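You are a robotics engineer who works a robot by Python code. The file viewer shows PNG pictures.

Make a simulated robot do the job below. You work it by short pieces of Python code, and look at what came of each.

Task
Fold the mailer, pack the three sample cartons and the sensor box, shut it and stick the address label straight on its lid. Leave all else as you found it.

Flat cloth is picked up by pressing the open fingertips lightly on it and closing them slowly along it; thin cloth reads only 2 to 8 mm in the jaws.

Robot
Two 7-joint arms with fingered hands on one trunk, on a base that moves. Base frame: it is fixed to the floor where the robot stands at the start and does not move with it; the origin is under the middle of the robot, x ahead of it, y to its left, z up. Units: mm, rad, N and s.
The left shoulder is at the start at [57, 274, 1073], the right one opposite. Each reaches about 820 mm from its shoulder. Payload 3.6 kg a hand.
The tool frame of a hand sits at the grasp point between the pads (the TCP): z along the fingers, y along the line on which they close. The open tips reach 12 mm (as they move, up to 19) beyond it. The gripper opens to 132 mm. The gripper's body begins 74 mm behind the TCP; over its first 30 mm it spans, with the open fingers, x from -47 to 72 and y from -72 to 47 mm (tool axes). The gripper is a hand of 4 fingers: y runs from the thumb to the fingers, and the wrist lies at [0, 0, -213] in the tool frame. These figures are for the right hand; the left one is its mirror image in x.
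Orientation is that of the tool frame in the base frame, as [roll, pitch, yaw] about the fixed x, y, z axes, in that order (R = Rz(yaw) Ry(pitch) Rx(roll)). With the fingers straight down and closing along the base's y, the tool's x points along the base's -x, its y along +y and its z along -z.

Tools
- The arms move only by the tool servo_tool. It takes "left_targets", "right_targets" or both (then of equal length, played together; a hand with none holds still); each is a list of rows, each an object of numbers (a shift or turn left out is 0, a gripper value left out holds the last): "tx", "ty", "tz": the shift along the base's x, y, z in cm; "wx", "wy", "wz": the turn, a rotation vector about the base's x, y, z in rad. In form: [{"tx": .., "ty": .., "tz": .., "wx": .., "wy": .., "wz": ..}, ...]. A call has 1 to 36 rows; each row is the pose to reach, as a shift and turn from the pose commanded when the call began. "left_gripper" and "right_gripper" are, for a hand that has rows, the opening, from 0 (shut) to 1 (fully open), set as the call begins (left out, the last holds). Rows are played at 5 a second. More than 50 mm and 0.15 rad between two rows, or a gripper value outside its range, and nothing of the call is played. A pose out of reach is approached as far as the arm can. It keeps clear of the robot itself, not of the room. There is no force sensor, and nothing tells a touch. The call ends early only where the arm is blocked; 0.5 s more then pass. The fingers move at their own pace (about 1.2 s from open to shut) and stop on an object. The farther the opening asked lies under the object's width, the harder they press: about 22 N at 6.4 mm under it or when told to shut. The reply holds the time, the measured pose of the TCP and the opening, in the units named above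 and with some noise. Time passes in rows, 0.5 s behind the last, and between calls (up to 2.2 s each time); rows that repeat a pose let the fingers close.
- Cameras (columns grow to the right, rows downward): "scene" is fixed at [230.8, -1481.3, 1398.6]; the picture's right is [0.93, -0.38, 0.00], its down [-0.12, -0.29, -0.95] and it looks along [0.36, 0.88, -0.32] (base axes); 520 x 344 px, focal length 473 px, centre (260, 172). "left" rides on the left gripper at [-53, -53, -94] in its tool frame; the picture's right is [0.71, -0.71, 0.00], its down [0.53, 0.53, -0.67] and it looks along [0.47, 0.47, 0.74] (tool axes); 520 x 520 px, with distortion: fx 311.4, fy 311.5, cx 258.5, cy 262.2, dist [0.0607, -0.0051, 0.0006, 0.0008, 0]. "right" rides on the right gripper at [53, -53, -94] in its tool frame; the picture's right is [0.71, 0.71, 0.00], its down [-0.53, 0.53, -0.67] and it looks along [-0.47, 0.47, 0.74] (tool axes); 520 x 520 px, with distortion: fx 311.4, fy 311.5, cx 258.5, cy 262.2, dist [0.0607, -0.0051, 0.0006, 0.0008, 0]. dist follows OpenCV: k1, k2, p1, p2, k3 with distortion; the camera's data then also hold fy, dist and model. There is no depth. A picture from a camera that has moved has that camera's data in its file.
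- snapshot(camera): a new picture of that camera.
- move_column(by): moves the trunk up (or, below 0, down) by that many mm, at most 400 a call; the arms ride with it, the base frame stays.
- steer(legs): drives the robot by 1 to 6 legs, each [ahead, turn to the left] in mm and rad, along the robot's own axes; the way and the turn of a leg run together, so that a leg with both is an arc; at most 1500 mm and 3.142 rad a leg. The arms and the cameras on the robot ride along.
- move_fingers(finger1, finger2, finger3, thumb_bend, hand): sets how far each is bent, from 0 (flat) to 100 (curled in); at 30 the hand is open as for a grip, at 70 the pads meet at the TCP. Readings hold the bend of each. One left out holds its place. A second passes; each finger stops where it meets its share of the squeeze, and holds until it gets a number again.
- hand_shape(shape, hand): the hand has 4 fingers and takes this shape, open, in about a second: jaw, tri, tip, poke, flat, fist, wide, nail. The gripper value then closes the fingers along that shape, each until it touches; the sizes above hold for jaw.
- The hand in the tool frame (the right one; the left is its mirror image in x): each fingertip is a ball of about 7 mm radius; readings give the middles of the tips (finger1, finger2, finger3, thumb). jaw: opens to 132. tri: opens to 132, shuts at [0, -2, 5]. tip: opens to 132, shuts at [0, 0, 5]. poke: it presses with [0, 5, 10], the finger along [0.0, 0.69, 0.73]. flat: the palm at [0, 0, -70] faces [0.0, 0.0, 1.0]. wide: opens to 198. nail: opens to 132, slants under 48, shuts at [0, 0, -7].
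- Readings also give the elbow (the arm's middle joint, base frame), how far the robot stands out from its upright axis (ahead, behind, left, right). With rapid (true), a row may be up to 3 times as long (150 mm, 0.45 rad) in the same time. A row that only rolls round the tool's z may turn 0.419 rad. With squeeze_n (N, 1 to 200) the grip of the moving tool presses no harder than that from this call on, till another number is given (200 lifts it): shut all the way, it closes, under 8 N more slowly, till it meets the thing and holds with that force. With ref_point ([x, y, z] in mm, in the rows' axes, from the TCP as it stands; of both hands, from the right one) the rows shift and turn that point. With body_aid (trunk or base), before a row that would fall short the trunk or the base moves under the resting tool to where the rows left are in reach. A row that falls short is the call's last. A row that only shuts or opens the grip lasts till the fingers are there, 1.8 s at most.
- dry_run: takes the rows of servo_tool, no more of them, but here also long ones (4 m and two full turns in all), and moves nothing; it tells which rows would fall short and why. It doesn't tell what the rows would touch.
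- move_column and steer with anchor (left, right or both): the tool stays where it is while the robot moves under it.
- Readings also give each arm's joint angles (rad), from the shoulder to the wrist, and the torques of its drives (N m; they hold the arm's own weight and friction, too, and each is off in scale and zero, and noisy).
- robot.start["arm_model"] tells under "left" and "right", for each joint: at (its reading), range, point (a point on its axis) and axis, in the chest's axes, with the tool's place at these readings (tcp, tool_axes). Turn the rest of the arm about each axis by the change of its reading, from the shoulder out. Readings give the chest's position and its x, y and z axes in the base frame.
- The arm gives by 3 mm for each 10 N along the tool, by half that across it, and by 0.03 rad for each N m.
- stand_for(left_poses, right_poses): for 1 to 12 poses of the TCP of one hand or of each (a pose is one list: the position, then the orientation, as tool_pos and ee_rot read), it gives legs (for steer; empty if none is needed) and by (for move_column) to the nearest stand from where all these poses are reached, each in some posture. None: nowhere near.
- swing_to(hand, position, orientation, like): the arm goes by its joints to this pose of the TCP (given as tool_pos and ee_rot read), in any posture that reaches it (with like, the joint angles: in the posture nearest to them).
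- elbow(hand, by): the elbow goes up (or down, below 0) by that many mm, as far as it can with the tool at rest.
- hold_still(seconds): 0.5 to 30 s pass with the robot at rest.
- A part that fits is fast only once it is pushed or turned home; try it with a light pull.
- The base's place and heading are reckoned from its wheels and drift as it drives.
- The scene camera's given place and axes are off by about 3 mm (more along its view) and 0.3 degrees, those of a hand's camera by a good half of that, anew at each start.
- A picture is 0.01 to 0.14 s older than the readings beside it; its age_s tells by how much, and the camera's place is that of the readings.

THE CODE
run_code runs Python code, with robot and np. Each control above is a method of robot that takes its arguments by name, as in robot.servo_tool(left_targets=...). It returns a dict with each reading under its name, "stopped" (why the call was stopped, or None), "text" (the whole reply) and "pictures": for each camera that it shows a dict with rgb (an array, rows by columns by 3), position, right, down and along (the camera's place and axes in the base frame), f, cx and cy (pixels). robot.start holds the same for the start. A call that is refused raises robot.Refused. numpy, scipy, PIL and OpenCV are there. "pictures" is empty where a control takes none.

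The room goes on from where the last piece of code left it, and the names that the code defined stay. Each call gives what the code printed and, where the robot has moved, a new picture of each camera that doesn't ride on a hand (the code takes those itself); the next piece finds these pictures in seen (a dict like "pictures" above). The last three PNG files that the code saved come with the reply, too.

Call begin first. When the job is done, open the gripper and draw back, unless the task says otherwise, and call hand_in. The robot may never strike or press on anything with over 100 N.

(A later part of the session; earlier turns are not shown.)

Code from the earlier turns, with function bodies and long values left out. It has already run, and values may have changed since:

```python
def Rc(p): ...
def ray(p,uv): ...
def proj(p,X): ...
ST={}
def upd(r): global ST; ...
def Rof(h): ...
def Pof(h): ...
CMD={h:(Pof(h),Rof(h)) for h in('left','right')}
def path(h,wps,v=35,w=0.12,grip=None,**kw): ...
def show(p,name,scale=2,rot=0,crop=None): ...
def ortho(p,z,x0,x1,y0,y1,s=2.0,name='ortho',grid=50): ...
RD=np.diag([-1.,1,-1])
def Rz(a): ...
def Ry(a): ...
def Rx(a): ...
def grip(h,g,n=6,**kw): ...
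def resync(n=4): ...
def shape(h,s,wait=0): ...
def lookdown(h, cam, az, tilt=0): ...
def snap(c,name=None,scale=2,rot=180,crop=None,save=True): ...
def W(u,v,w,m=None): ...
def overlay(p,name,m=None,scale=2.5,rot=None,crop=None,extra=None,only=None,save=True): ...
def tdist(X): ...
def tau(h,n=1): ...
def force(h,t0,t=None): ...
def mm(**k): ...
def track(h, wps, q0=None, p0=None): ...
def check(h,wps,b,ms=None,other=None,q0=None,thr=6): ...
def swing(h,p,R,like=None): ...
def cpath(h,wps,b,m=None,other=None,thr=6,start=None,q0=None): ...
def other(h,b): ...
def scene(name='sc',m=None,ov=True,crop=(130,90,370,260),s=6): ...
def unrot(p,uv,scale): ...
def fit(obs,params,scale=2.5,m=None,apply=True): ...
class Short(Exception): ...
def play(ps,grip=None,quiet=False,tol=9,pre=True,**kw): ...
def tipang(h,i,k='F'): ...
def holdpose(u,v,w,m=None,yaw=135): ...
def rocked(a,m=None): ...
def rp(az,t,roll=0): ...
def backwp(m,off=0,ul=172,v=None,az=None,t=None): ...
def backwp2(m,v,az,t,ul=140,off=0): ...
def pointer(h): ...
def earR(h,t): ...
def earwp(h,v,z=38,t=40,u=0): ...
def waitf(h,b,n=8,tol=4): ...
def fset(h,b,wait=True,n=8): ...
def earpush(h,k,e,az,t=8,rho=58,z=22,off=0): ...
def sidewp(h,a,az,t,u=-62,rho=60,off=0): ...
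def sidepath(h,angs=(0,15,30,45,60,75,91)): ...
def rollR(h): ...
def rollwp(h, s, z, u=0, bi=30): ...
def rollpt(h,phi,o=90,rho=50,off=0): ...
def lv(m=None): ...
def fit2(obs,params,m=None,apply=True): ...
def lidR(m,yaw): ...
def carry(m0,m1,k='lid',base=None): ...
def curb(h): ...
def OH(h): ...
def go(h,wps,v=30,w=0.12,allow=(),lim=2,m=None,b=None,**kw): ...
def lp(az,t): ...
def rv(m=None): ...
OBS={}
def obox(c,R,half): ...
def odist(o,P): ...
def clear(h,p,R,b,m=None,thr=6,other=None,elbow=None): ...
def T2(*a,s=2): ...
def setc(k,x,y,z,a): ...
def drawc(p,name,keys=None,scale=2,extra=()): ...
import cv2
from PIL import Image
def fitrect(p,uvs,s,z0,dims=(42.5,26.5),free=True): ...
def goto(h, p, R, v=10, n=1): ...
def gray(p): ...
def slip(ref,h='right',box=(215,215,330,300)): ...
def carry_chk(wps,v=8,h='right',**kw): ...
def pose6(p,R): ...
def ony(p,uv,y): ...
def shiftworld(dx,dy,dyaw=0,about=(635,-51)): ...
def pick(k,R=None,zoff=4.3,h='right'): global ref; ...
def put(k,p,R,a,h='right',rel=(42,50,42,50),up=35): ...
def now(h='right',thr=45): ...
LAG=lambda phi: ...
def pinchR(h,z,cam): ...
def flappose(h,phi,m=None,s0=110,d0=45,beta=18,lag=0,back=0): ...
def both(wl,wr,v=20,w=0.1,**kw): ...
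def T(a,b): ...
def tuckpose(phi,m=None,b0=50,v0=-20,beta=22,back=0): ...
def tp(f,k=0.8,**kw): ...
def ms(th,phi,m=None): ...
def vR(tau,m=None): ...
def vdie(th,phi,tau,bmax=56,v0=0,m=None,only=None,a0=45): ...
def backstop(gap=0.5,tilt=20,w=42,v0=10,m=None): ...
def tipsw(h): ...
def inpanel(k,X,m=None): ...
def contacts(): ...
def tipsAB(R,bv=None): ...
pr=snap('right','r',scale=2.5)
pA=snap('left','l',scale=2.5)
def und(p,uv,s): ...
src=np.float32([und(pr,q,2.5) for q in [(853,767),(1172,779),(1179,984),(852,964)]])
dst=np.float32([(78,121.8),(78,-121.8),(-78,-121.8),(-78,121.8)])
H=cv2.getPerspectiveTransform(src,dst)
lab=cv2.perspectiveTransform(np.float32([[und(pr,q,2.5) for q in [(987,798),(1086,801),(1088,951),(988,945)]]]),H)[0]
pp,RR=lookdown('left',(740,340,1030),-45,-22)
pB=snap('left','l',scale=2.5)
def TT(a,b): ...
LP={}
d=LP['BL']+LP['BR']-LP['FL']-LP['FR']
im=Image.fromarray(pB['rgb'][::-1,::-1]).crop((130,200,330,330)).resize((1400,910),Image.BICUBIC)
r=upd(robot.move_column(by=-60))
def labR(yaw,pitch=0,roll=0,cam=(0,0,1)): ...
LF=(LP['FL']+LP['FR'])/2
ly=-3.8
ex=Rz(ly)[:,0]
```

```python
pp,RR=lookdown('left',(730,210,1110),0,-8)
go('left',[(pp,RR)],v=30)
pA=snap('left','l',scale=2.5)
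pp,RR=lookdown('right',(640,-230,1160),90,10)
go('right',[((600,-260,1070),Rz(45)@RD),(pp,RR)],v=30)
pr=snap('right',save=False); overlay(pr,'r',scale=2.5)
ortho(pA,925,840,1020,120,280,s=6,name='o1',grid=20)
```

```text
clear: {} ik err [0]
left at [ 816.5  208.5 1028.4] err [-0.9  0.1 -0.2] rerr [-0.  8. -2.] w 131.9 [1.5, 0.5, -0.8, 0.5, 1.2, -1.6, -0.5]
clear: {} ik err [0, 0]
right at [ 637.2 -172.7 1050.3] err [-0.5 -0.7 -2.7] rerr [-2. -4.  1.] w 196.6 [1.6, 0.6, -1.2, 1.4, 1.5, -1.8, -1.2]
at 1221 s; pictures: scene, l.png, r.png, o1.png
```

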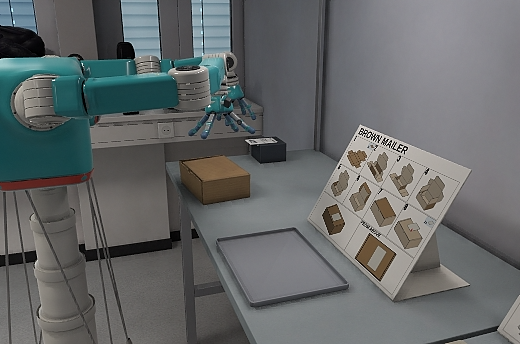

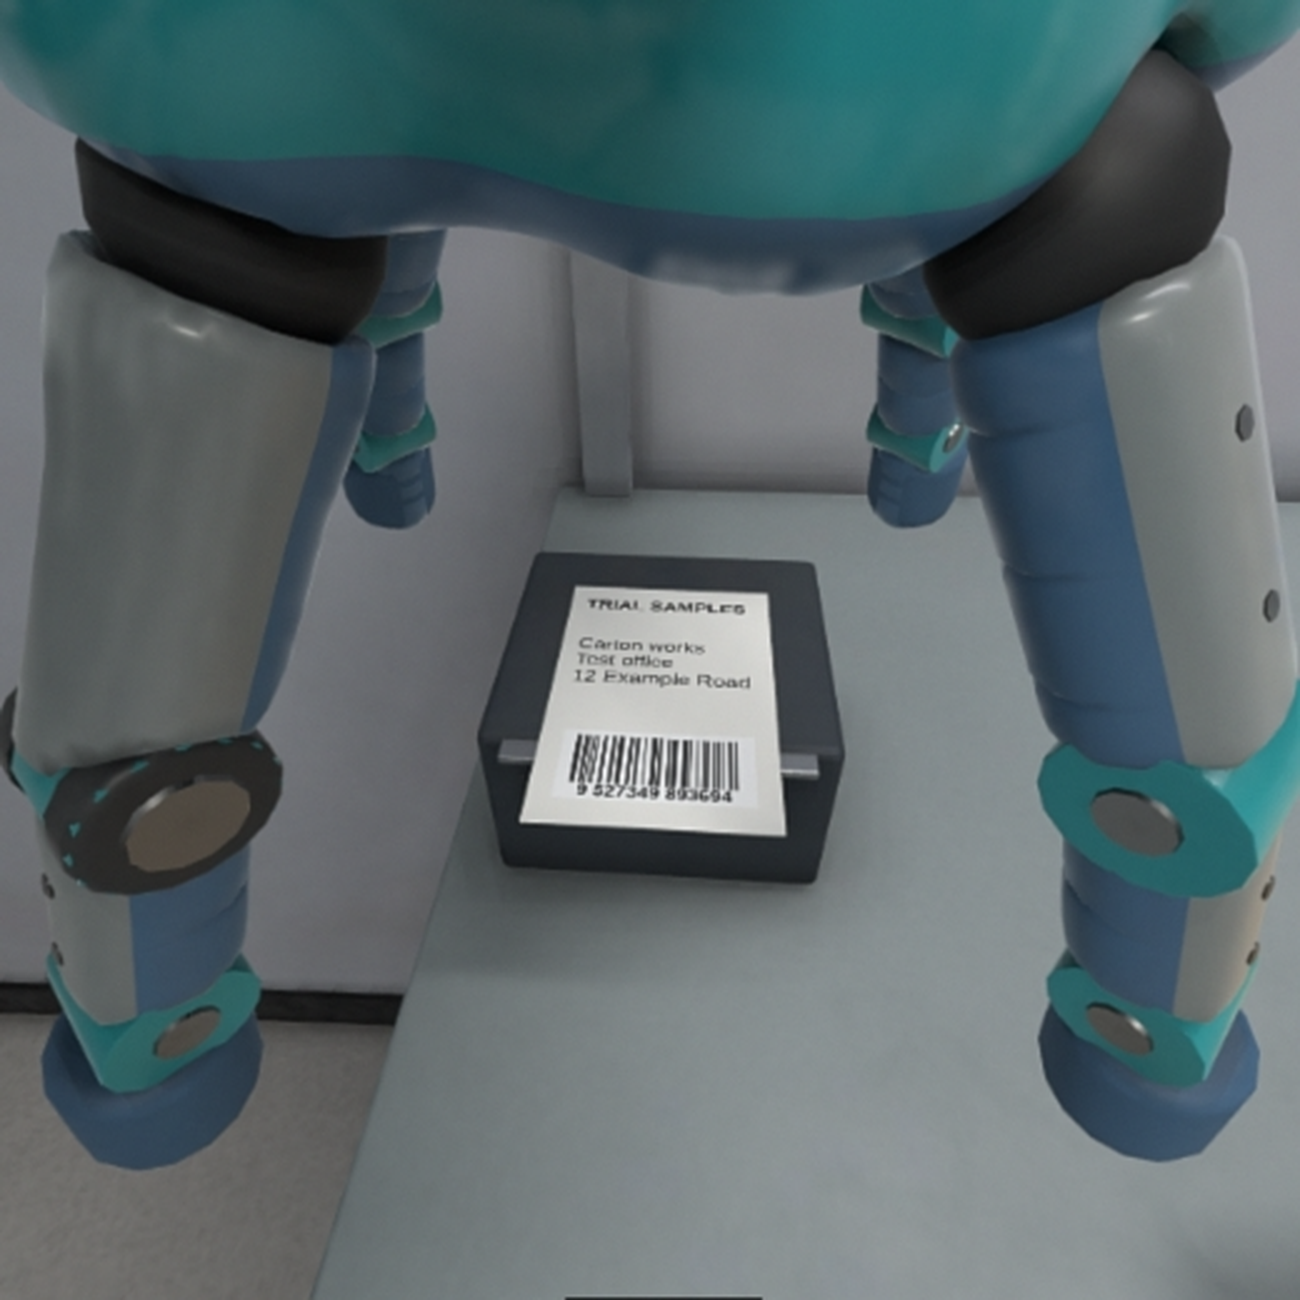

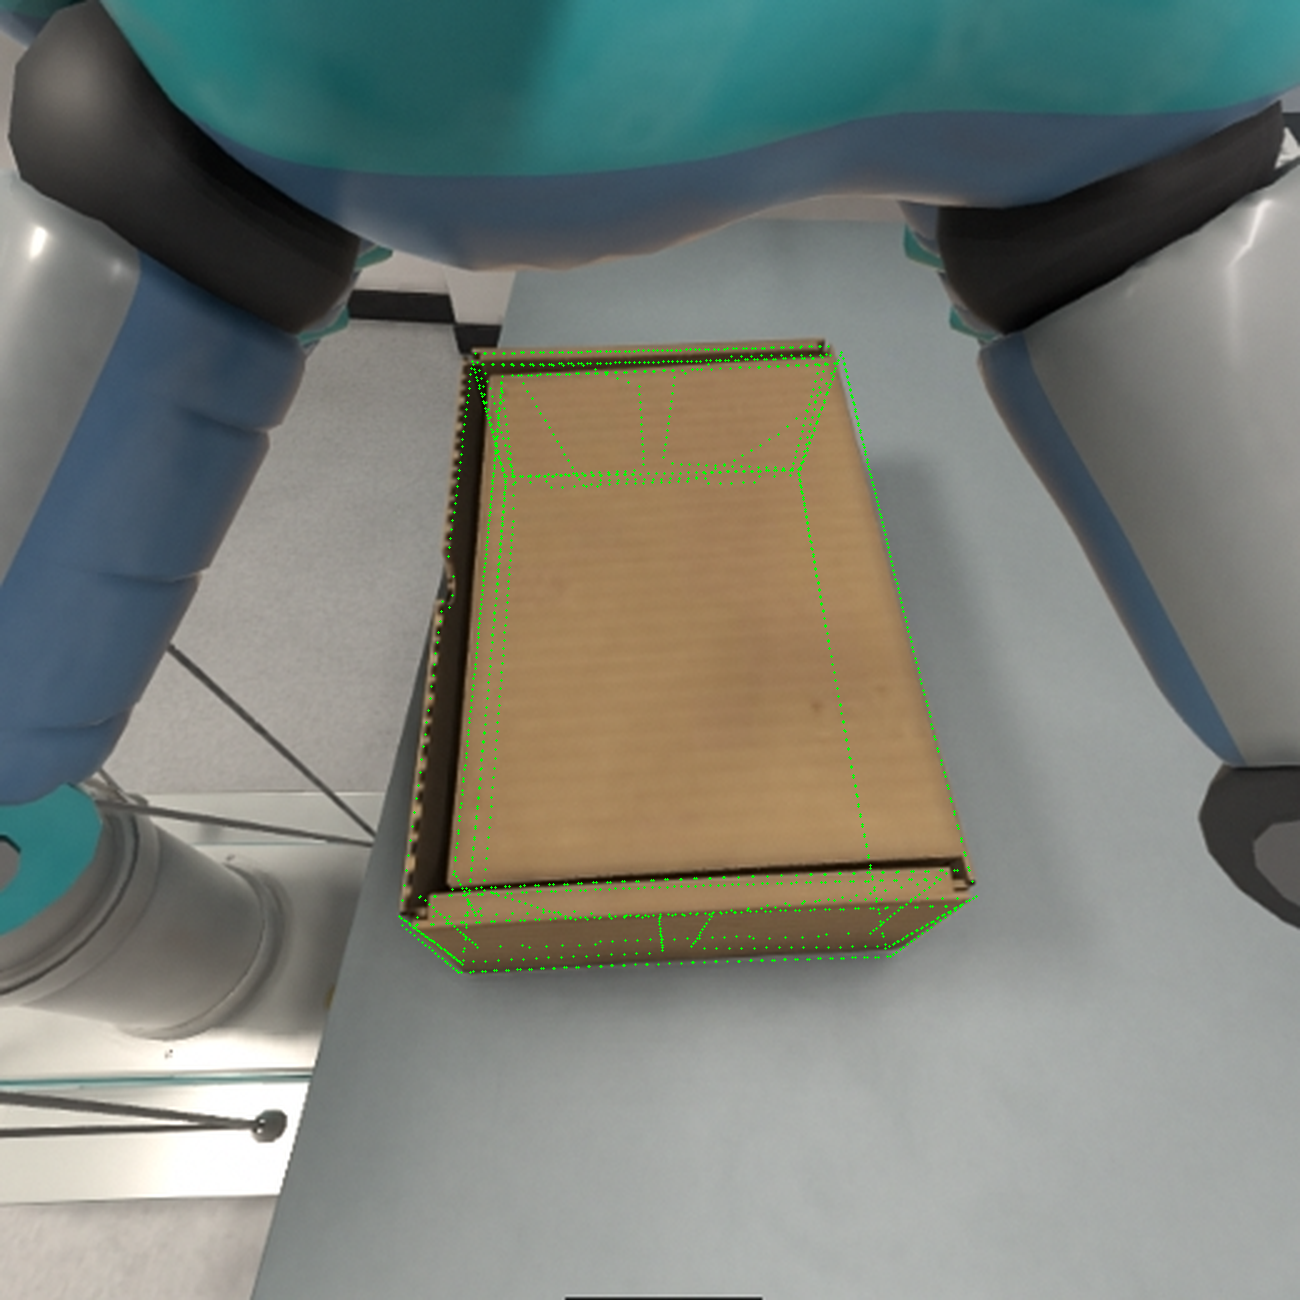

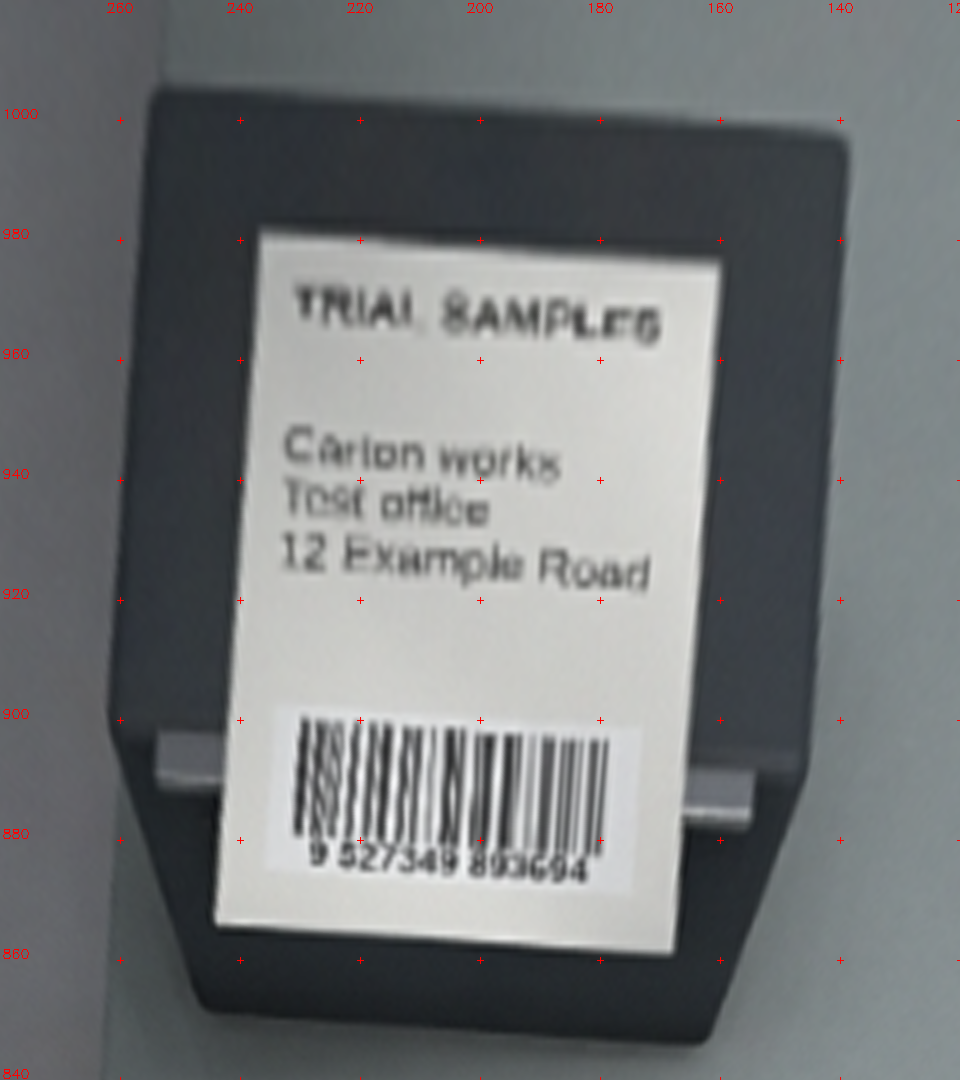

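```python
go('right',[((600,-330,1060),CMD['right'][1])],v=30)
LF=np.array([863.5,205.9,924.8]); CL=(0,1,0)
OBS['disp']=obox([950,199.5,887],Rz(-3.6),[54,60,37.5]); OBS['bar']=obox([892,204,922.5],Rz(-3.6),[4,51,2])
grip('left',0.27); print(ST['left_bend'])
go('left',[((740,230,1020),labR(ly,80,0,CL)),((740,225,1000),labR(ly,45,0,CL)),(LF-ex*70+[0,0,25],labR(ly,15,0,CL)),(LF-ex*45,labR(ly,0,0,CL))],v=25)
goto('left',LF-ex*28,labR(ly,0,0,CL),v=10); now('left')
def drawpts(p,name,P,scale=2.5,crop=None,base=None):
    im=np.ascontiguousarray(cv2.resize(p['rgb'][::-1,::-1] if p.get('dist') is not None else p['rgb'],None,fx=scale,fy=scale,interpolation=cv2.INTER_CUBIC))
    for X in P:
        if (X-np.array(p['position']))@np.array(p['along'])<20: continue
        uv=np.array(proj(p,X)).ravel()[:2]
        if p.get('dist') is not None: uv=519-uv
        uv=(uv+0.5)*scale-0.5
        if np.all(np.abs(uv)<5000): cv2.circle(im,(int(round(uv[0])),int(round(uv[1]))),1,(0,255,0),-1)
    if crop: im=im[int(crop[1]*scale):int(crop[3]*scale),int(crop[0]*scale):int(crop[2]*scale)]
    Image.fromarray(im).save(name+'.png')
def rectpts(f,A,L=113.7,Wd=76.3,n=14):
    q=[f+A@np.array(x,float) for x in [(0,Wd/2,0),(0,-Wd/2,0),(L,-Wd/2,0),(L,Wd/2,0)]]
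    return [q[i]+(q[(i+1)%4]-q[i])*t for i in range(4) for t in np.linspace(0,1,n)]
pl=snap('left',save=False); drawpts(pl,'l',rectpts(LF,Rz(ly)))
scene('sc',ov=False,crop=(170,90,310,200),s=8)
```

```text
clear: {} ik err [0]
right at [ 599.8 -331.3 1059.5] err [-0.2 -1.3 -0.5] rerr [-2. -5.  1.] w 196.6 [1.5, 1.1, -1.2, 1.8, 1.6, -1.7, -1.3]
[59.0, 59.0, 59.0, 60.0]
clear: {} ik err [0, 0, 0, 0]
left at [817.5 209.9 921.8] err [-1.1  1.  -3. ] rerr [ 2. -1. -3.] w 35.2 [0.5, 0.5, -0.5, 1.3, -1.0, -0.4, -0.7]
left at [834.5, 208.1, 924.8] want [835.6 207.8 924.8]
  now left [355.2, 332.0, 967.0] ['table/wr-213 19', 'bar/f0.3 43']
at 1234 s; pictures: scene, l.png, sc.png
```

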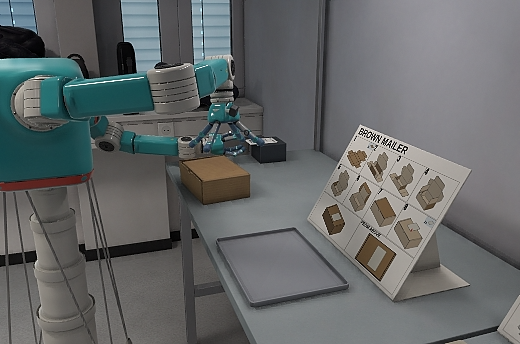

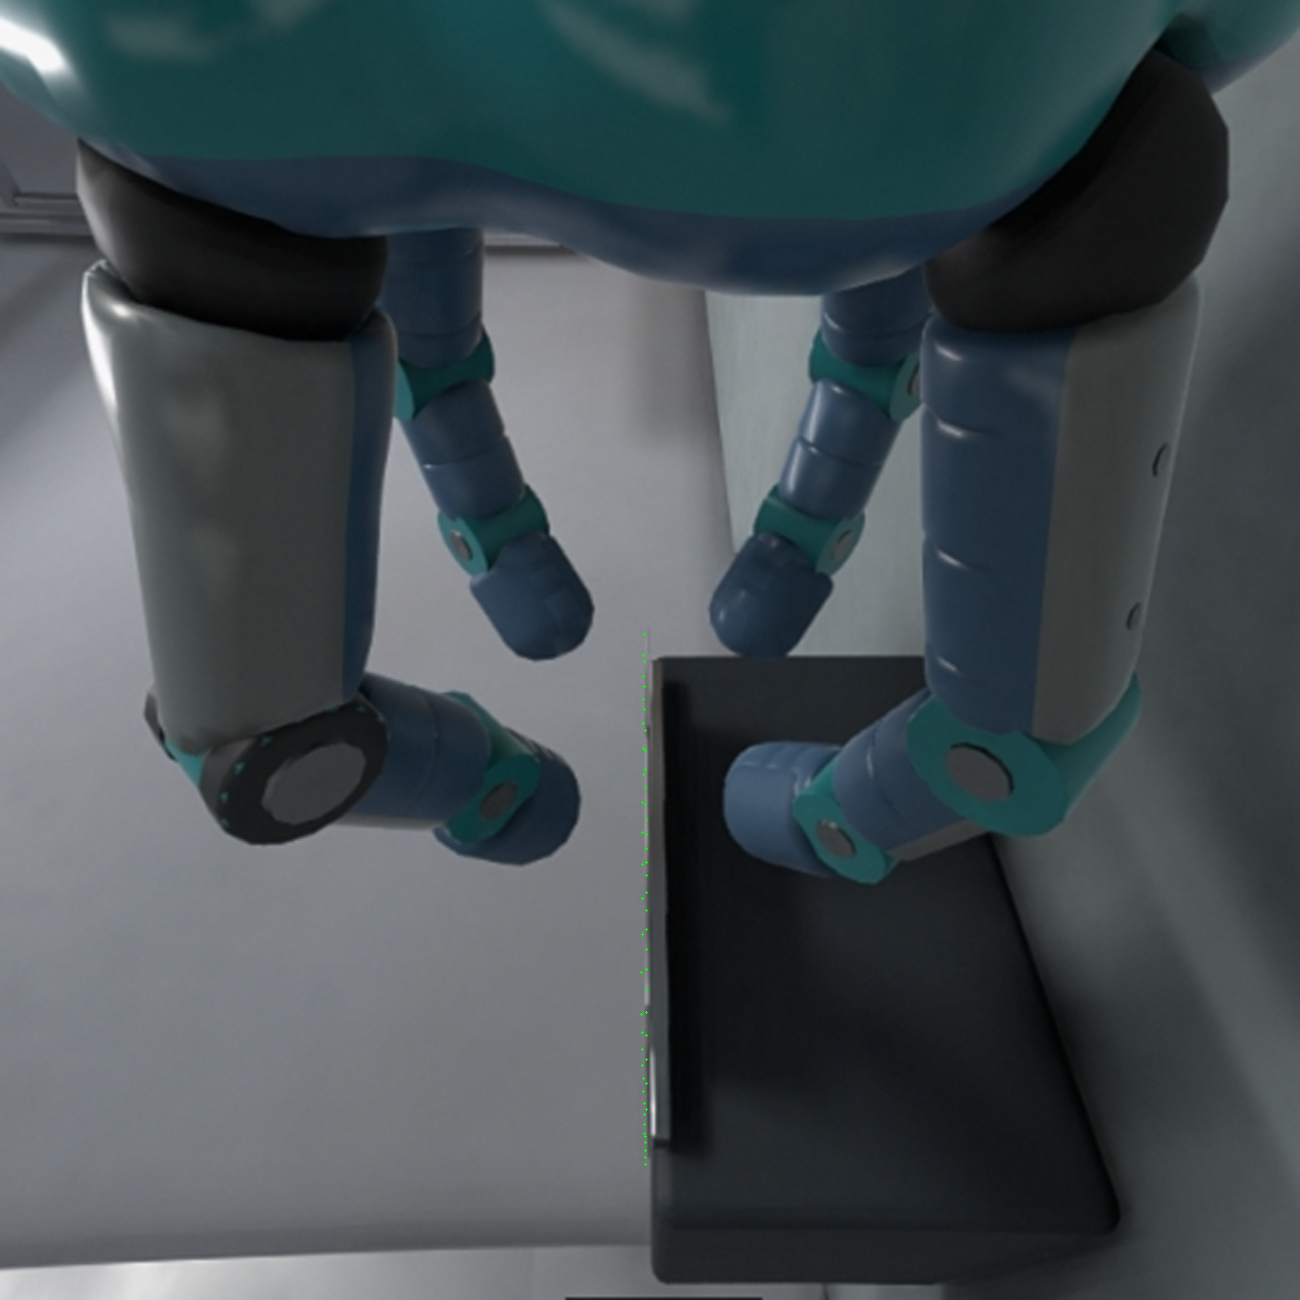

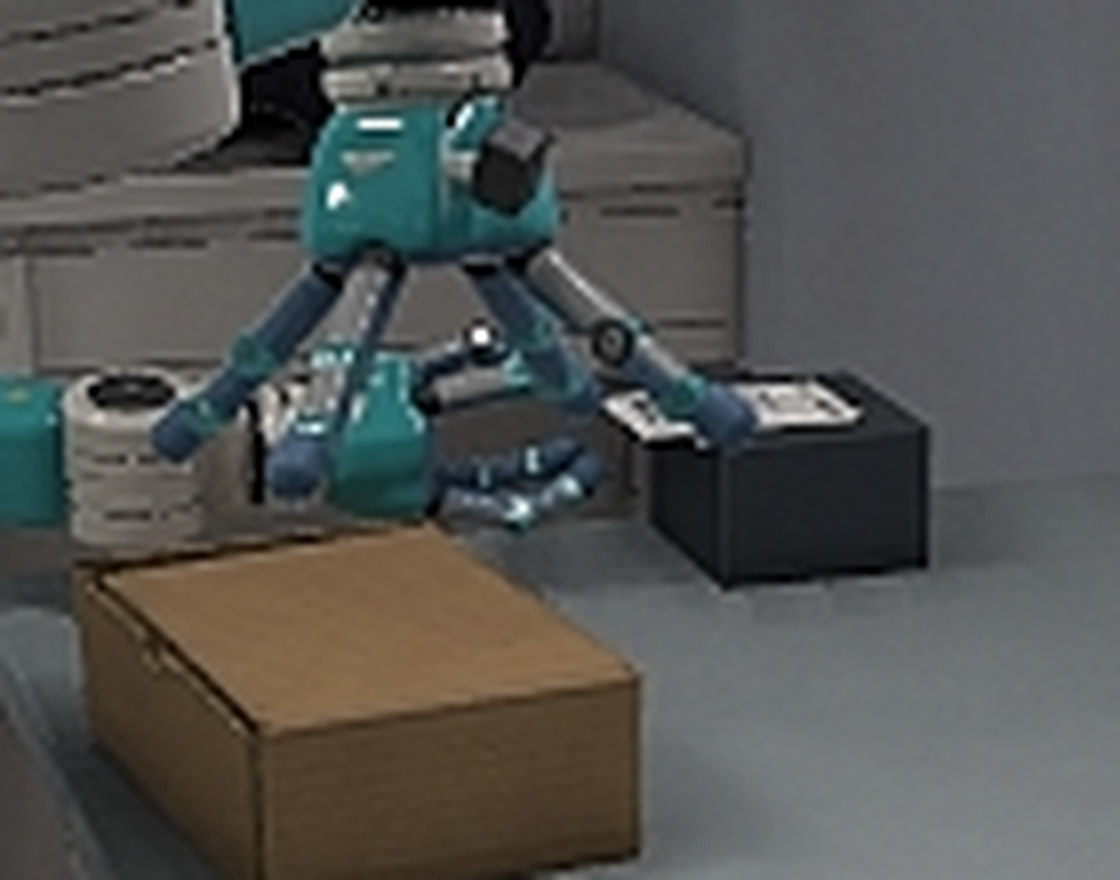

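```python
pp,RR=lookdown('right',(700,-130,1060),62,-28)
go('right',[((660,-200,1060),CMD['right'][1]),(pp,RR)],v=30)
R0=labR(ly,0,0,CL)
goto('left',LF+ex*7,R0,v=6)
t0=tau('left',3)
grip('left',0.0,n=8,squeeze_n=200); print(ST['left_bend'],ST['left_grip_width'],ST['left_fingertips'])
pl=snap('left',save=False); drawpts(pl,'l',rectpts(LF,Rz(ly)),scale=2)
pr=snap('right',save=False); drawpts(pr,'r',rectpts(LF,Rz(ly)),scale=5,crop=(130,130,400,330))
```

```text
clear: {} ik err [0, 0]
right at [ 748.6  -29.8 1012. ] err [-1.7  0.6  0.6] rerr [ 1. -0. -5.] w 196.6 [1.5, 0.3, -1.1, 1.0, 1.5, -1.1, -1.0]
left at [869.8, 205.1, 923.9] want [870.5 205.4 924.8]
[71.0, 71.0, 71.0, 68.0] 4.5 [[-6.0, -0.6, 4.1], [-0.2, 4.7, 3.6], [6.7, 0.1, 4.1], [0.4, -5.9, 3.2]]
at 1243 s; pictures: scene, l.png, r.png
```

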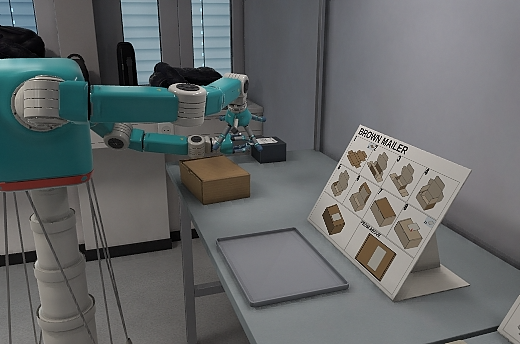

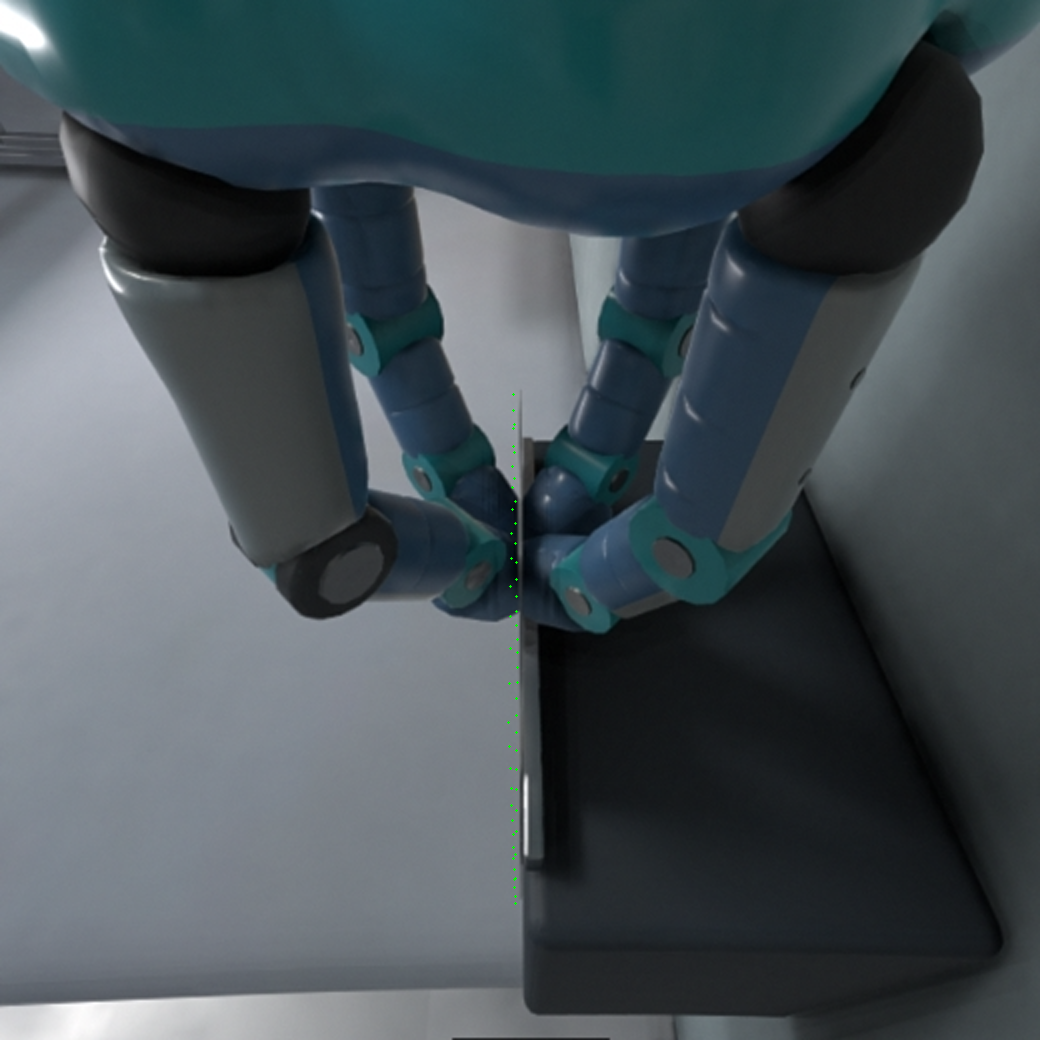

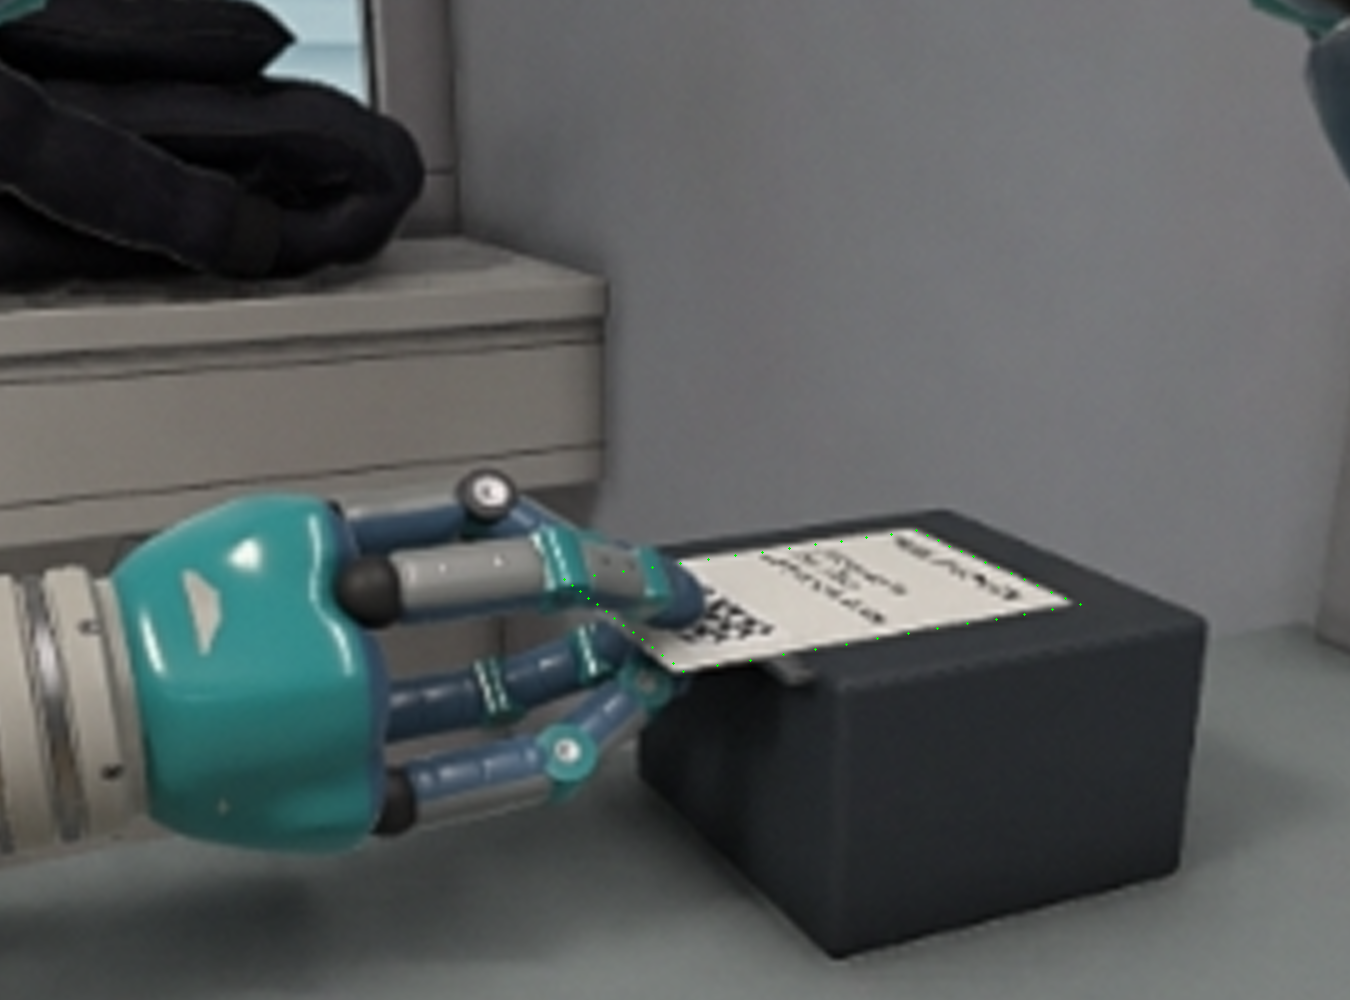

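```python
c0=CMD['left'][0].copy()
path('left',[(c0+ex*0.8+[0,0,5],labR(ly,4,0,CL)),(c0+ex*1.8+[0,0,11],labR(ly,9,0,CL))],v=2,w=0.03)
print('F',np.round(force('left',t0,tau('left',3)),1),ST['left_grip_width'])
pl=snap('left',save=False); drawpts(pl,'l',rectpts(LF,Rz(ly)),scale=2)
pr=snap('right',save=False); drawpts(pr,'r',rectpts(LF,Rz(ly)),scale=5,crop=(130,130,400,330))
```

```text
left at [871.8 205.5 933.5] err [-0.2 -0.5  0. ] rerr [-4. -1.  2.] w 4.6 [0.7, 0.5, -0.7, 1.2, -0.5, -0.5, -0.9]
F [-5.  -0.6  2. ] 4.3
at 1246 s; pictures: scene, l.png, r.png
```

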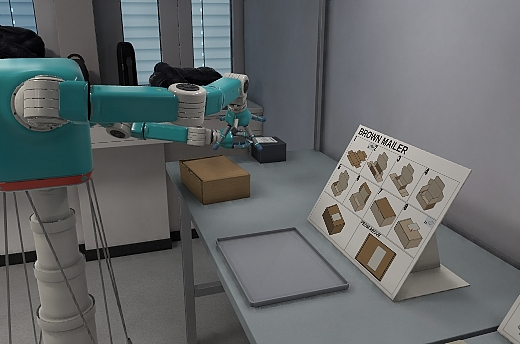

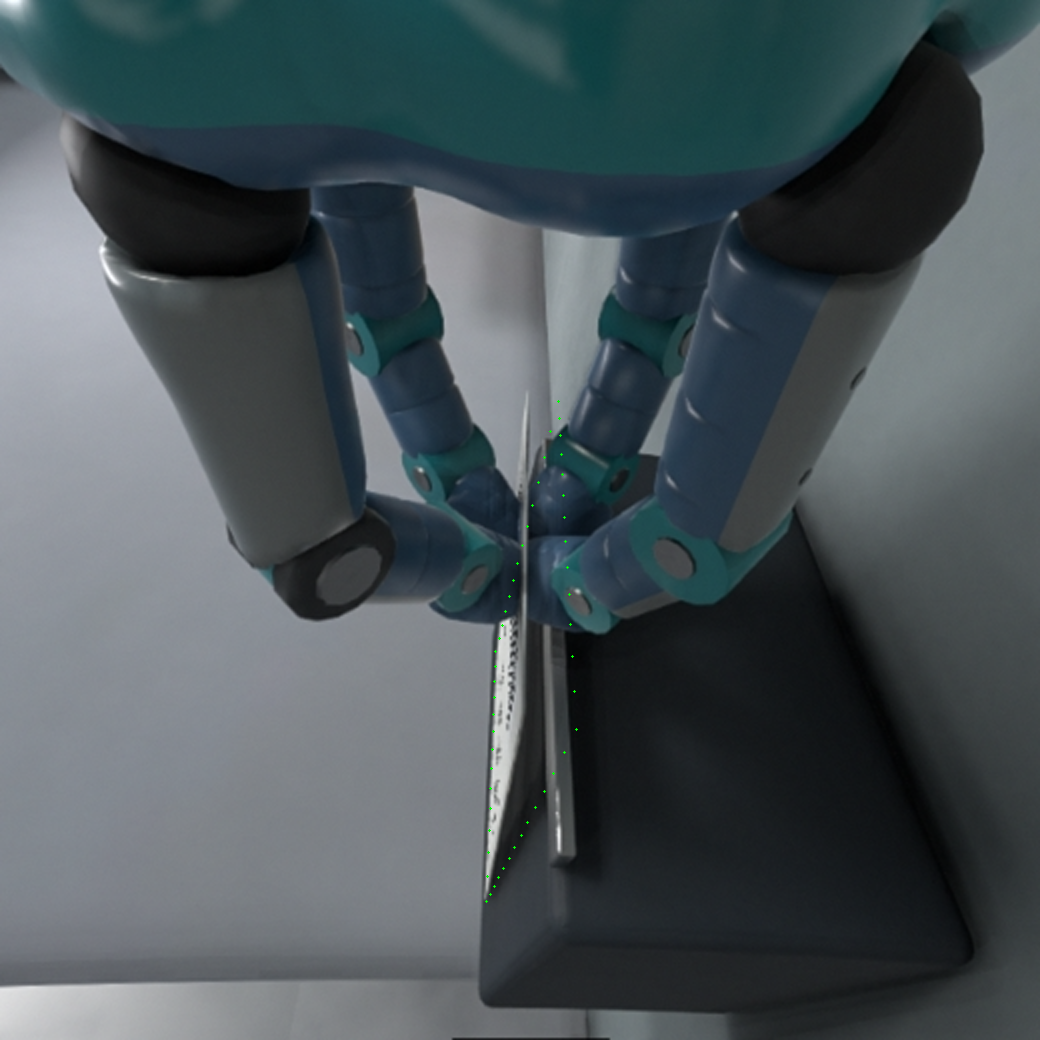

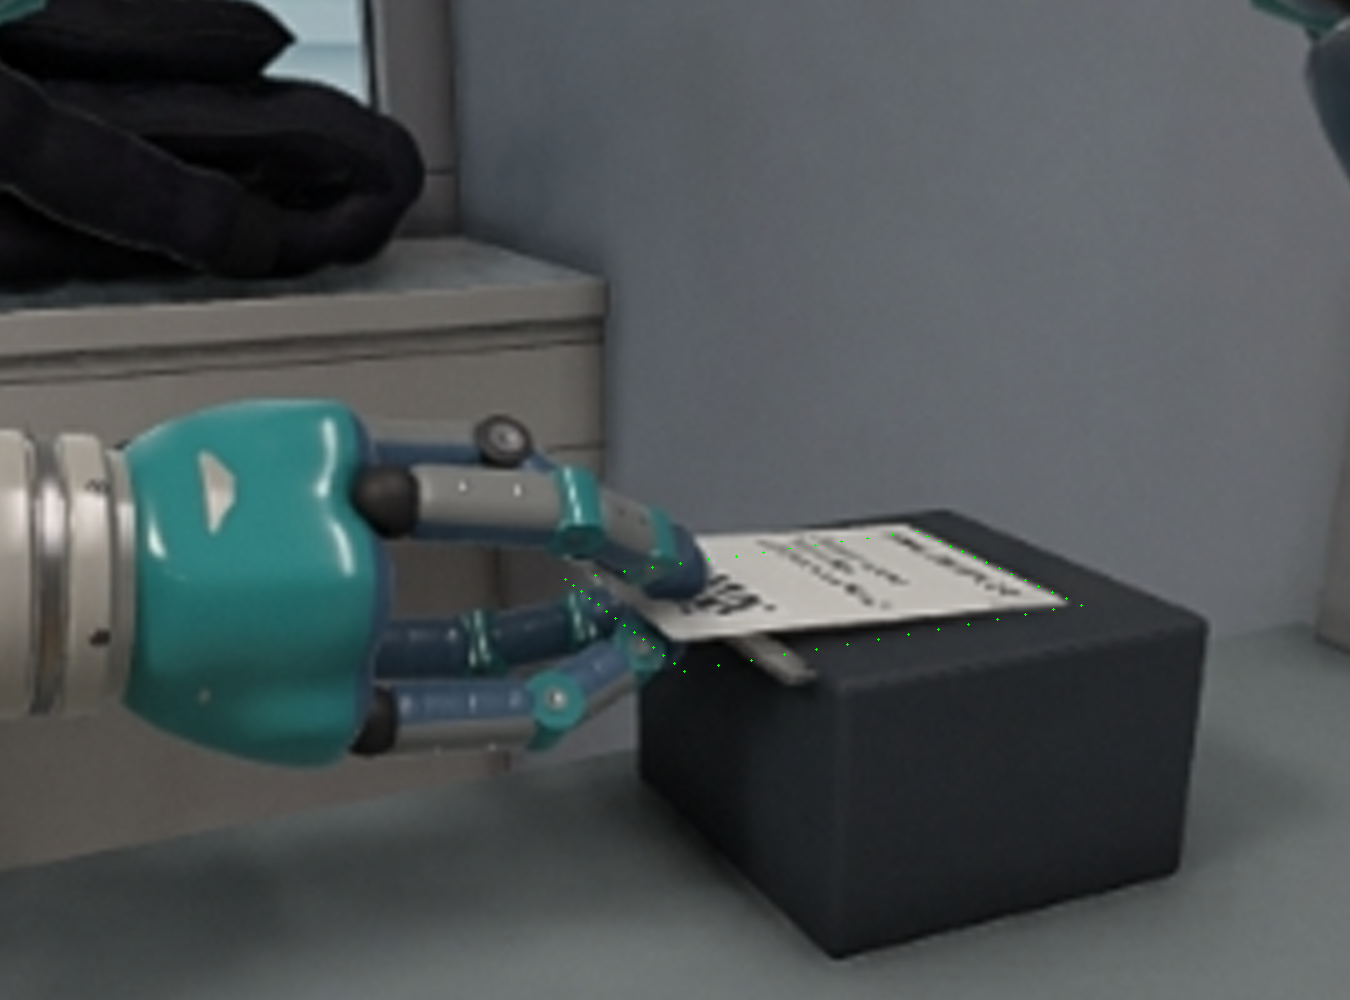

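```python
path('left',[(c0+ex*1.5+[0,0,16],labR(ly,6,0,CL)),(c0+ex*0+[0,0,30],labR(ly,3,0,CL))],v=2,w=0.03)
print('F',np.round(force('left',t0,tau('left',3)),1),ST['left_grip_width'])
def labframe():
    R=Rof('left'); A=np.c_[R[:,2],R@(np.array([-1,-1,0])/np.sqrt(2))]; A=np.c_[A,np.cross(A[:,0],A[:,1])]
    return Pof('left')-A[:,0]*6.5,A
pl=snap('left',save=False); drawpts(pl,'l',rectpts(*labframe()),scale=2)
pr=snap('right',save=False); drawpts(pr,'r',rectpts(*labframe()),scale=5,crop=(130,130,400,330))
```

```text
left at [871.9 205.2 952. ] err [ 1.7 -0.9 -0.5] rerr [ 2. -4. -1.] w 4.0 [0.7, 0.5, -0.6, 1.2, -0.8, -0.4, -0.8]
F [-2.  -0.7  0.2] 3.3
at 1250 s; pictures: scene, l.png, r.png
```

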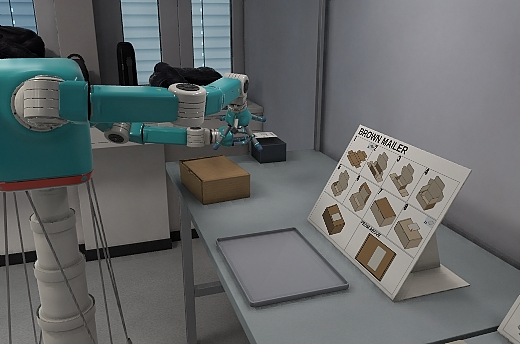

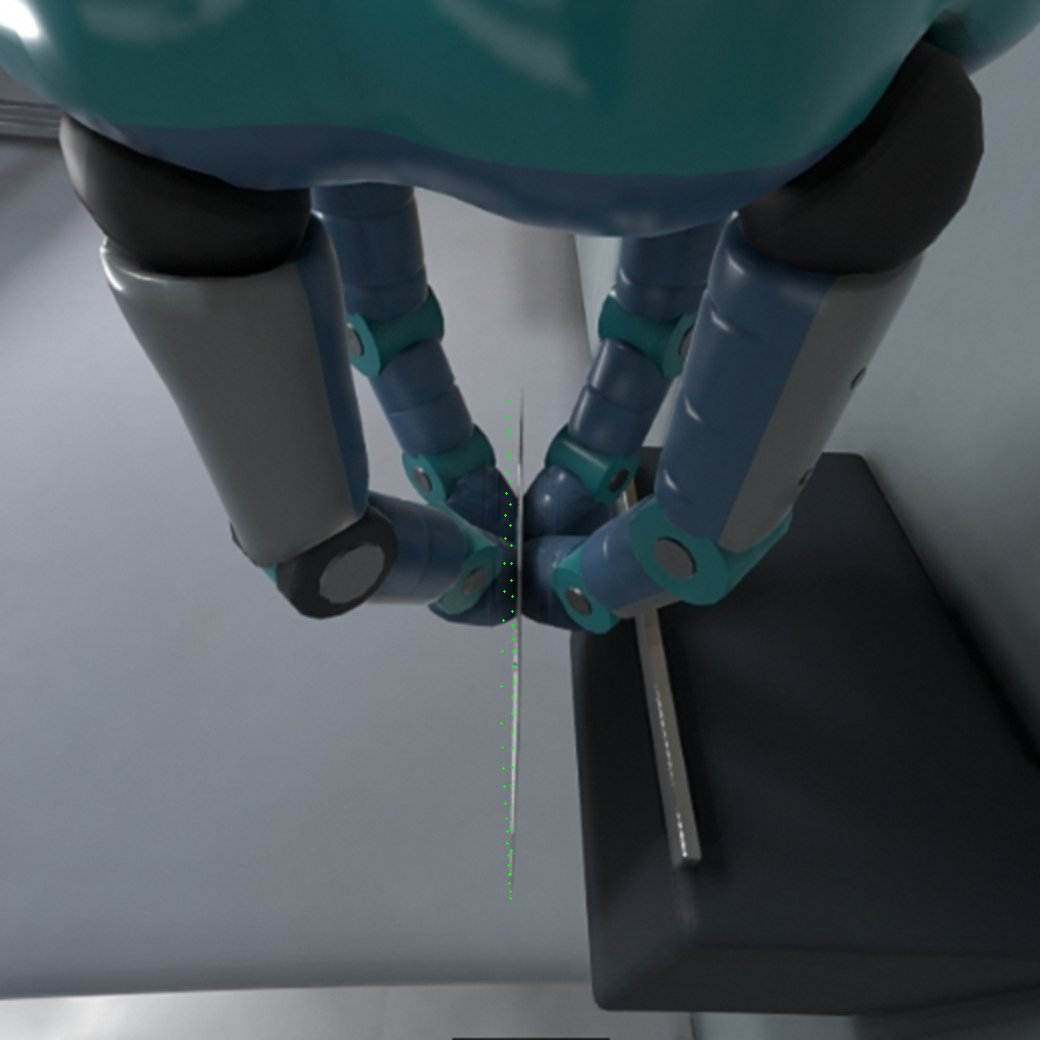

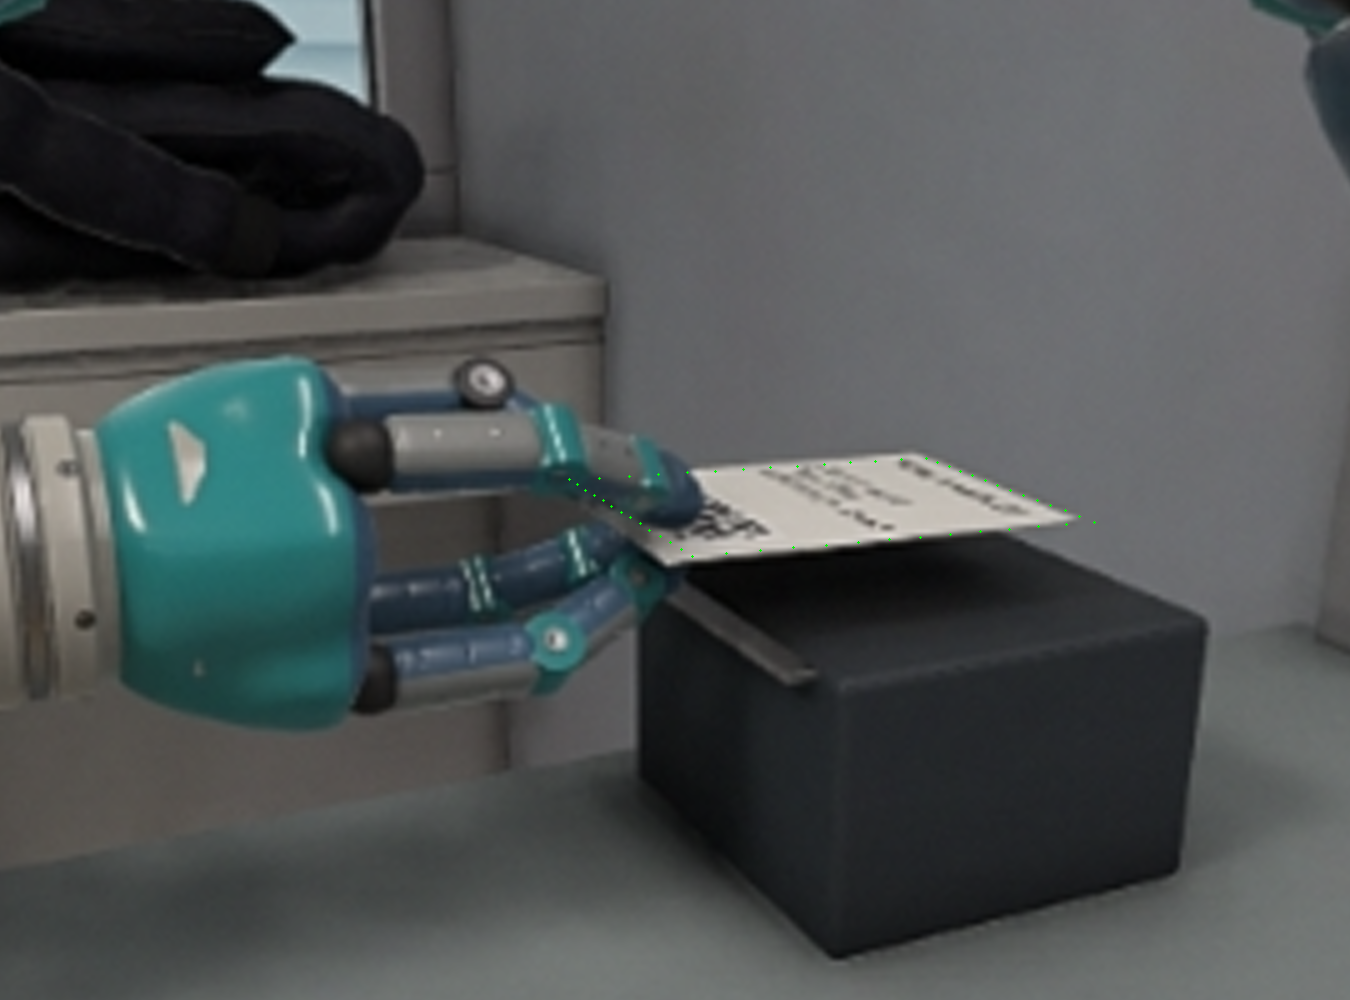

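```python
VT=lookdown('right',(680,-270,1150),95,5)
go('right',[((690,-170,1060),CMD['right'][1]),VT],v=30)
ref=snap('left',save=False)
go('left',[((850,205,985),labR(ly,3,0,CL)),((740,150,1015),labR(0,5,0,CL))],v=10,w=0.05); now('left')
go('left',[((640,20,1015),labR(2,8,0,CL)),(W(-42,-20,150),labR(2,10,0,CL))],v=10,w=0.05); now('left')
print(ST['left_grip_width'],ST['chest position'])
pl=snap('left',save=False); drawpts(pl,'l',rectpts(*labframe()),scale=2)
pr=snap('right',save=False); drawpts(pr,'r',rectpts(*labframe()),scale=2.5)
scene('sc',ov=False,crop=(60,90,290,220),s=6)
```

```text
clear: {} ik err [0, 0]
right at [ 671.4 -203.  1049.5] err [-0.4  0.3  1. ] rerr [ 3. -4. -4.] w 196.6 [1.5, 0.7, -1.2, 1.4, 1.6, -1.7, -1.4]
clear: {} ik err [0, 0]
left at [ 739.   151.2 1015.3] err [-1.   1.2  0.3] rerr [ 7. -0. -3.] w 4.0 [0.5, 0.6, -0.7, 1.9, -0.5, -1.0, -1.1]
  now left [349.3, 377.3, 990.0] []
clear: {(1, 'HAND f2.0/f1.3'): 31.0} ik err [0, 0]
left at [ 600.2  -79.7 1001.2] err [-0.1  0.3 -1.5] rerr [ 4. -1. -2.] w 4.3 [0.6, -0.0, -1.1, 1.8, -0.9, -1.6, -1.2]
  now left [338.7, 181.0, 937.7] []
4.3 [150.6, -53.8, 1201.0]
at 1263 s; pictures: scene, l.png, r.png, sc.png
```

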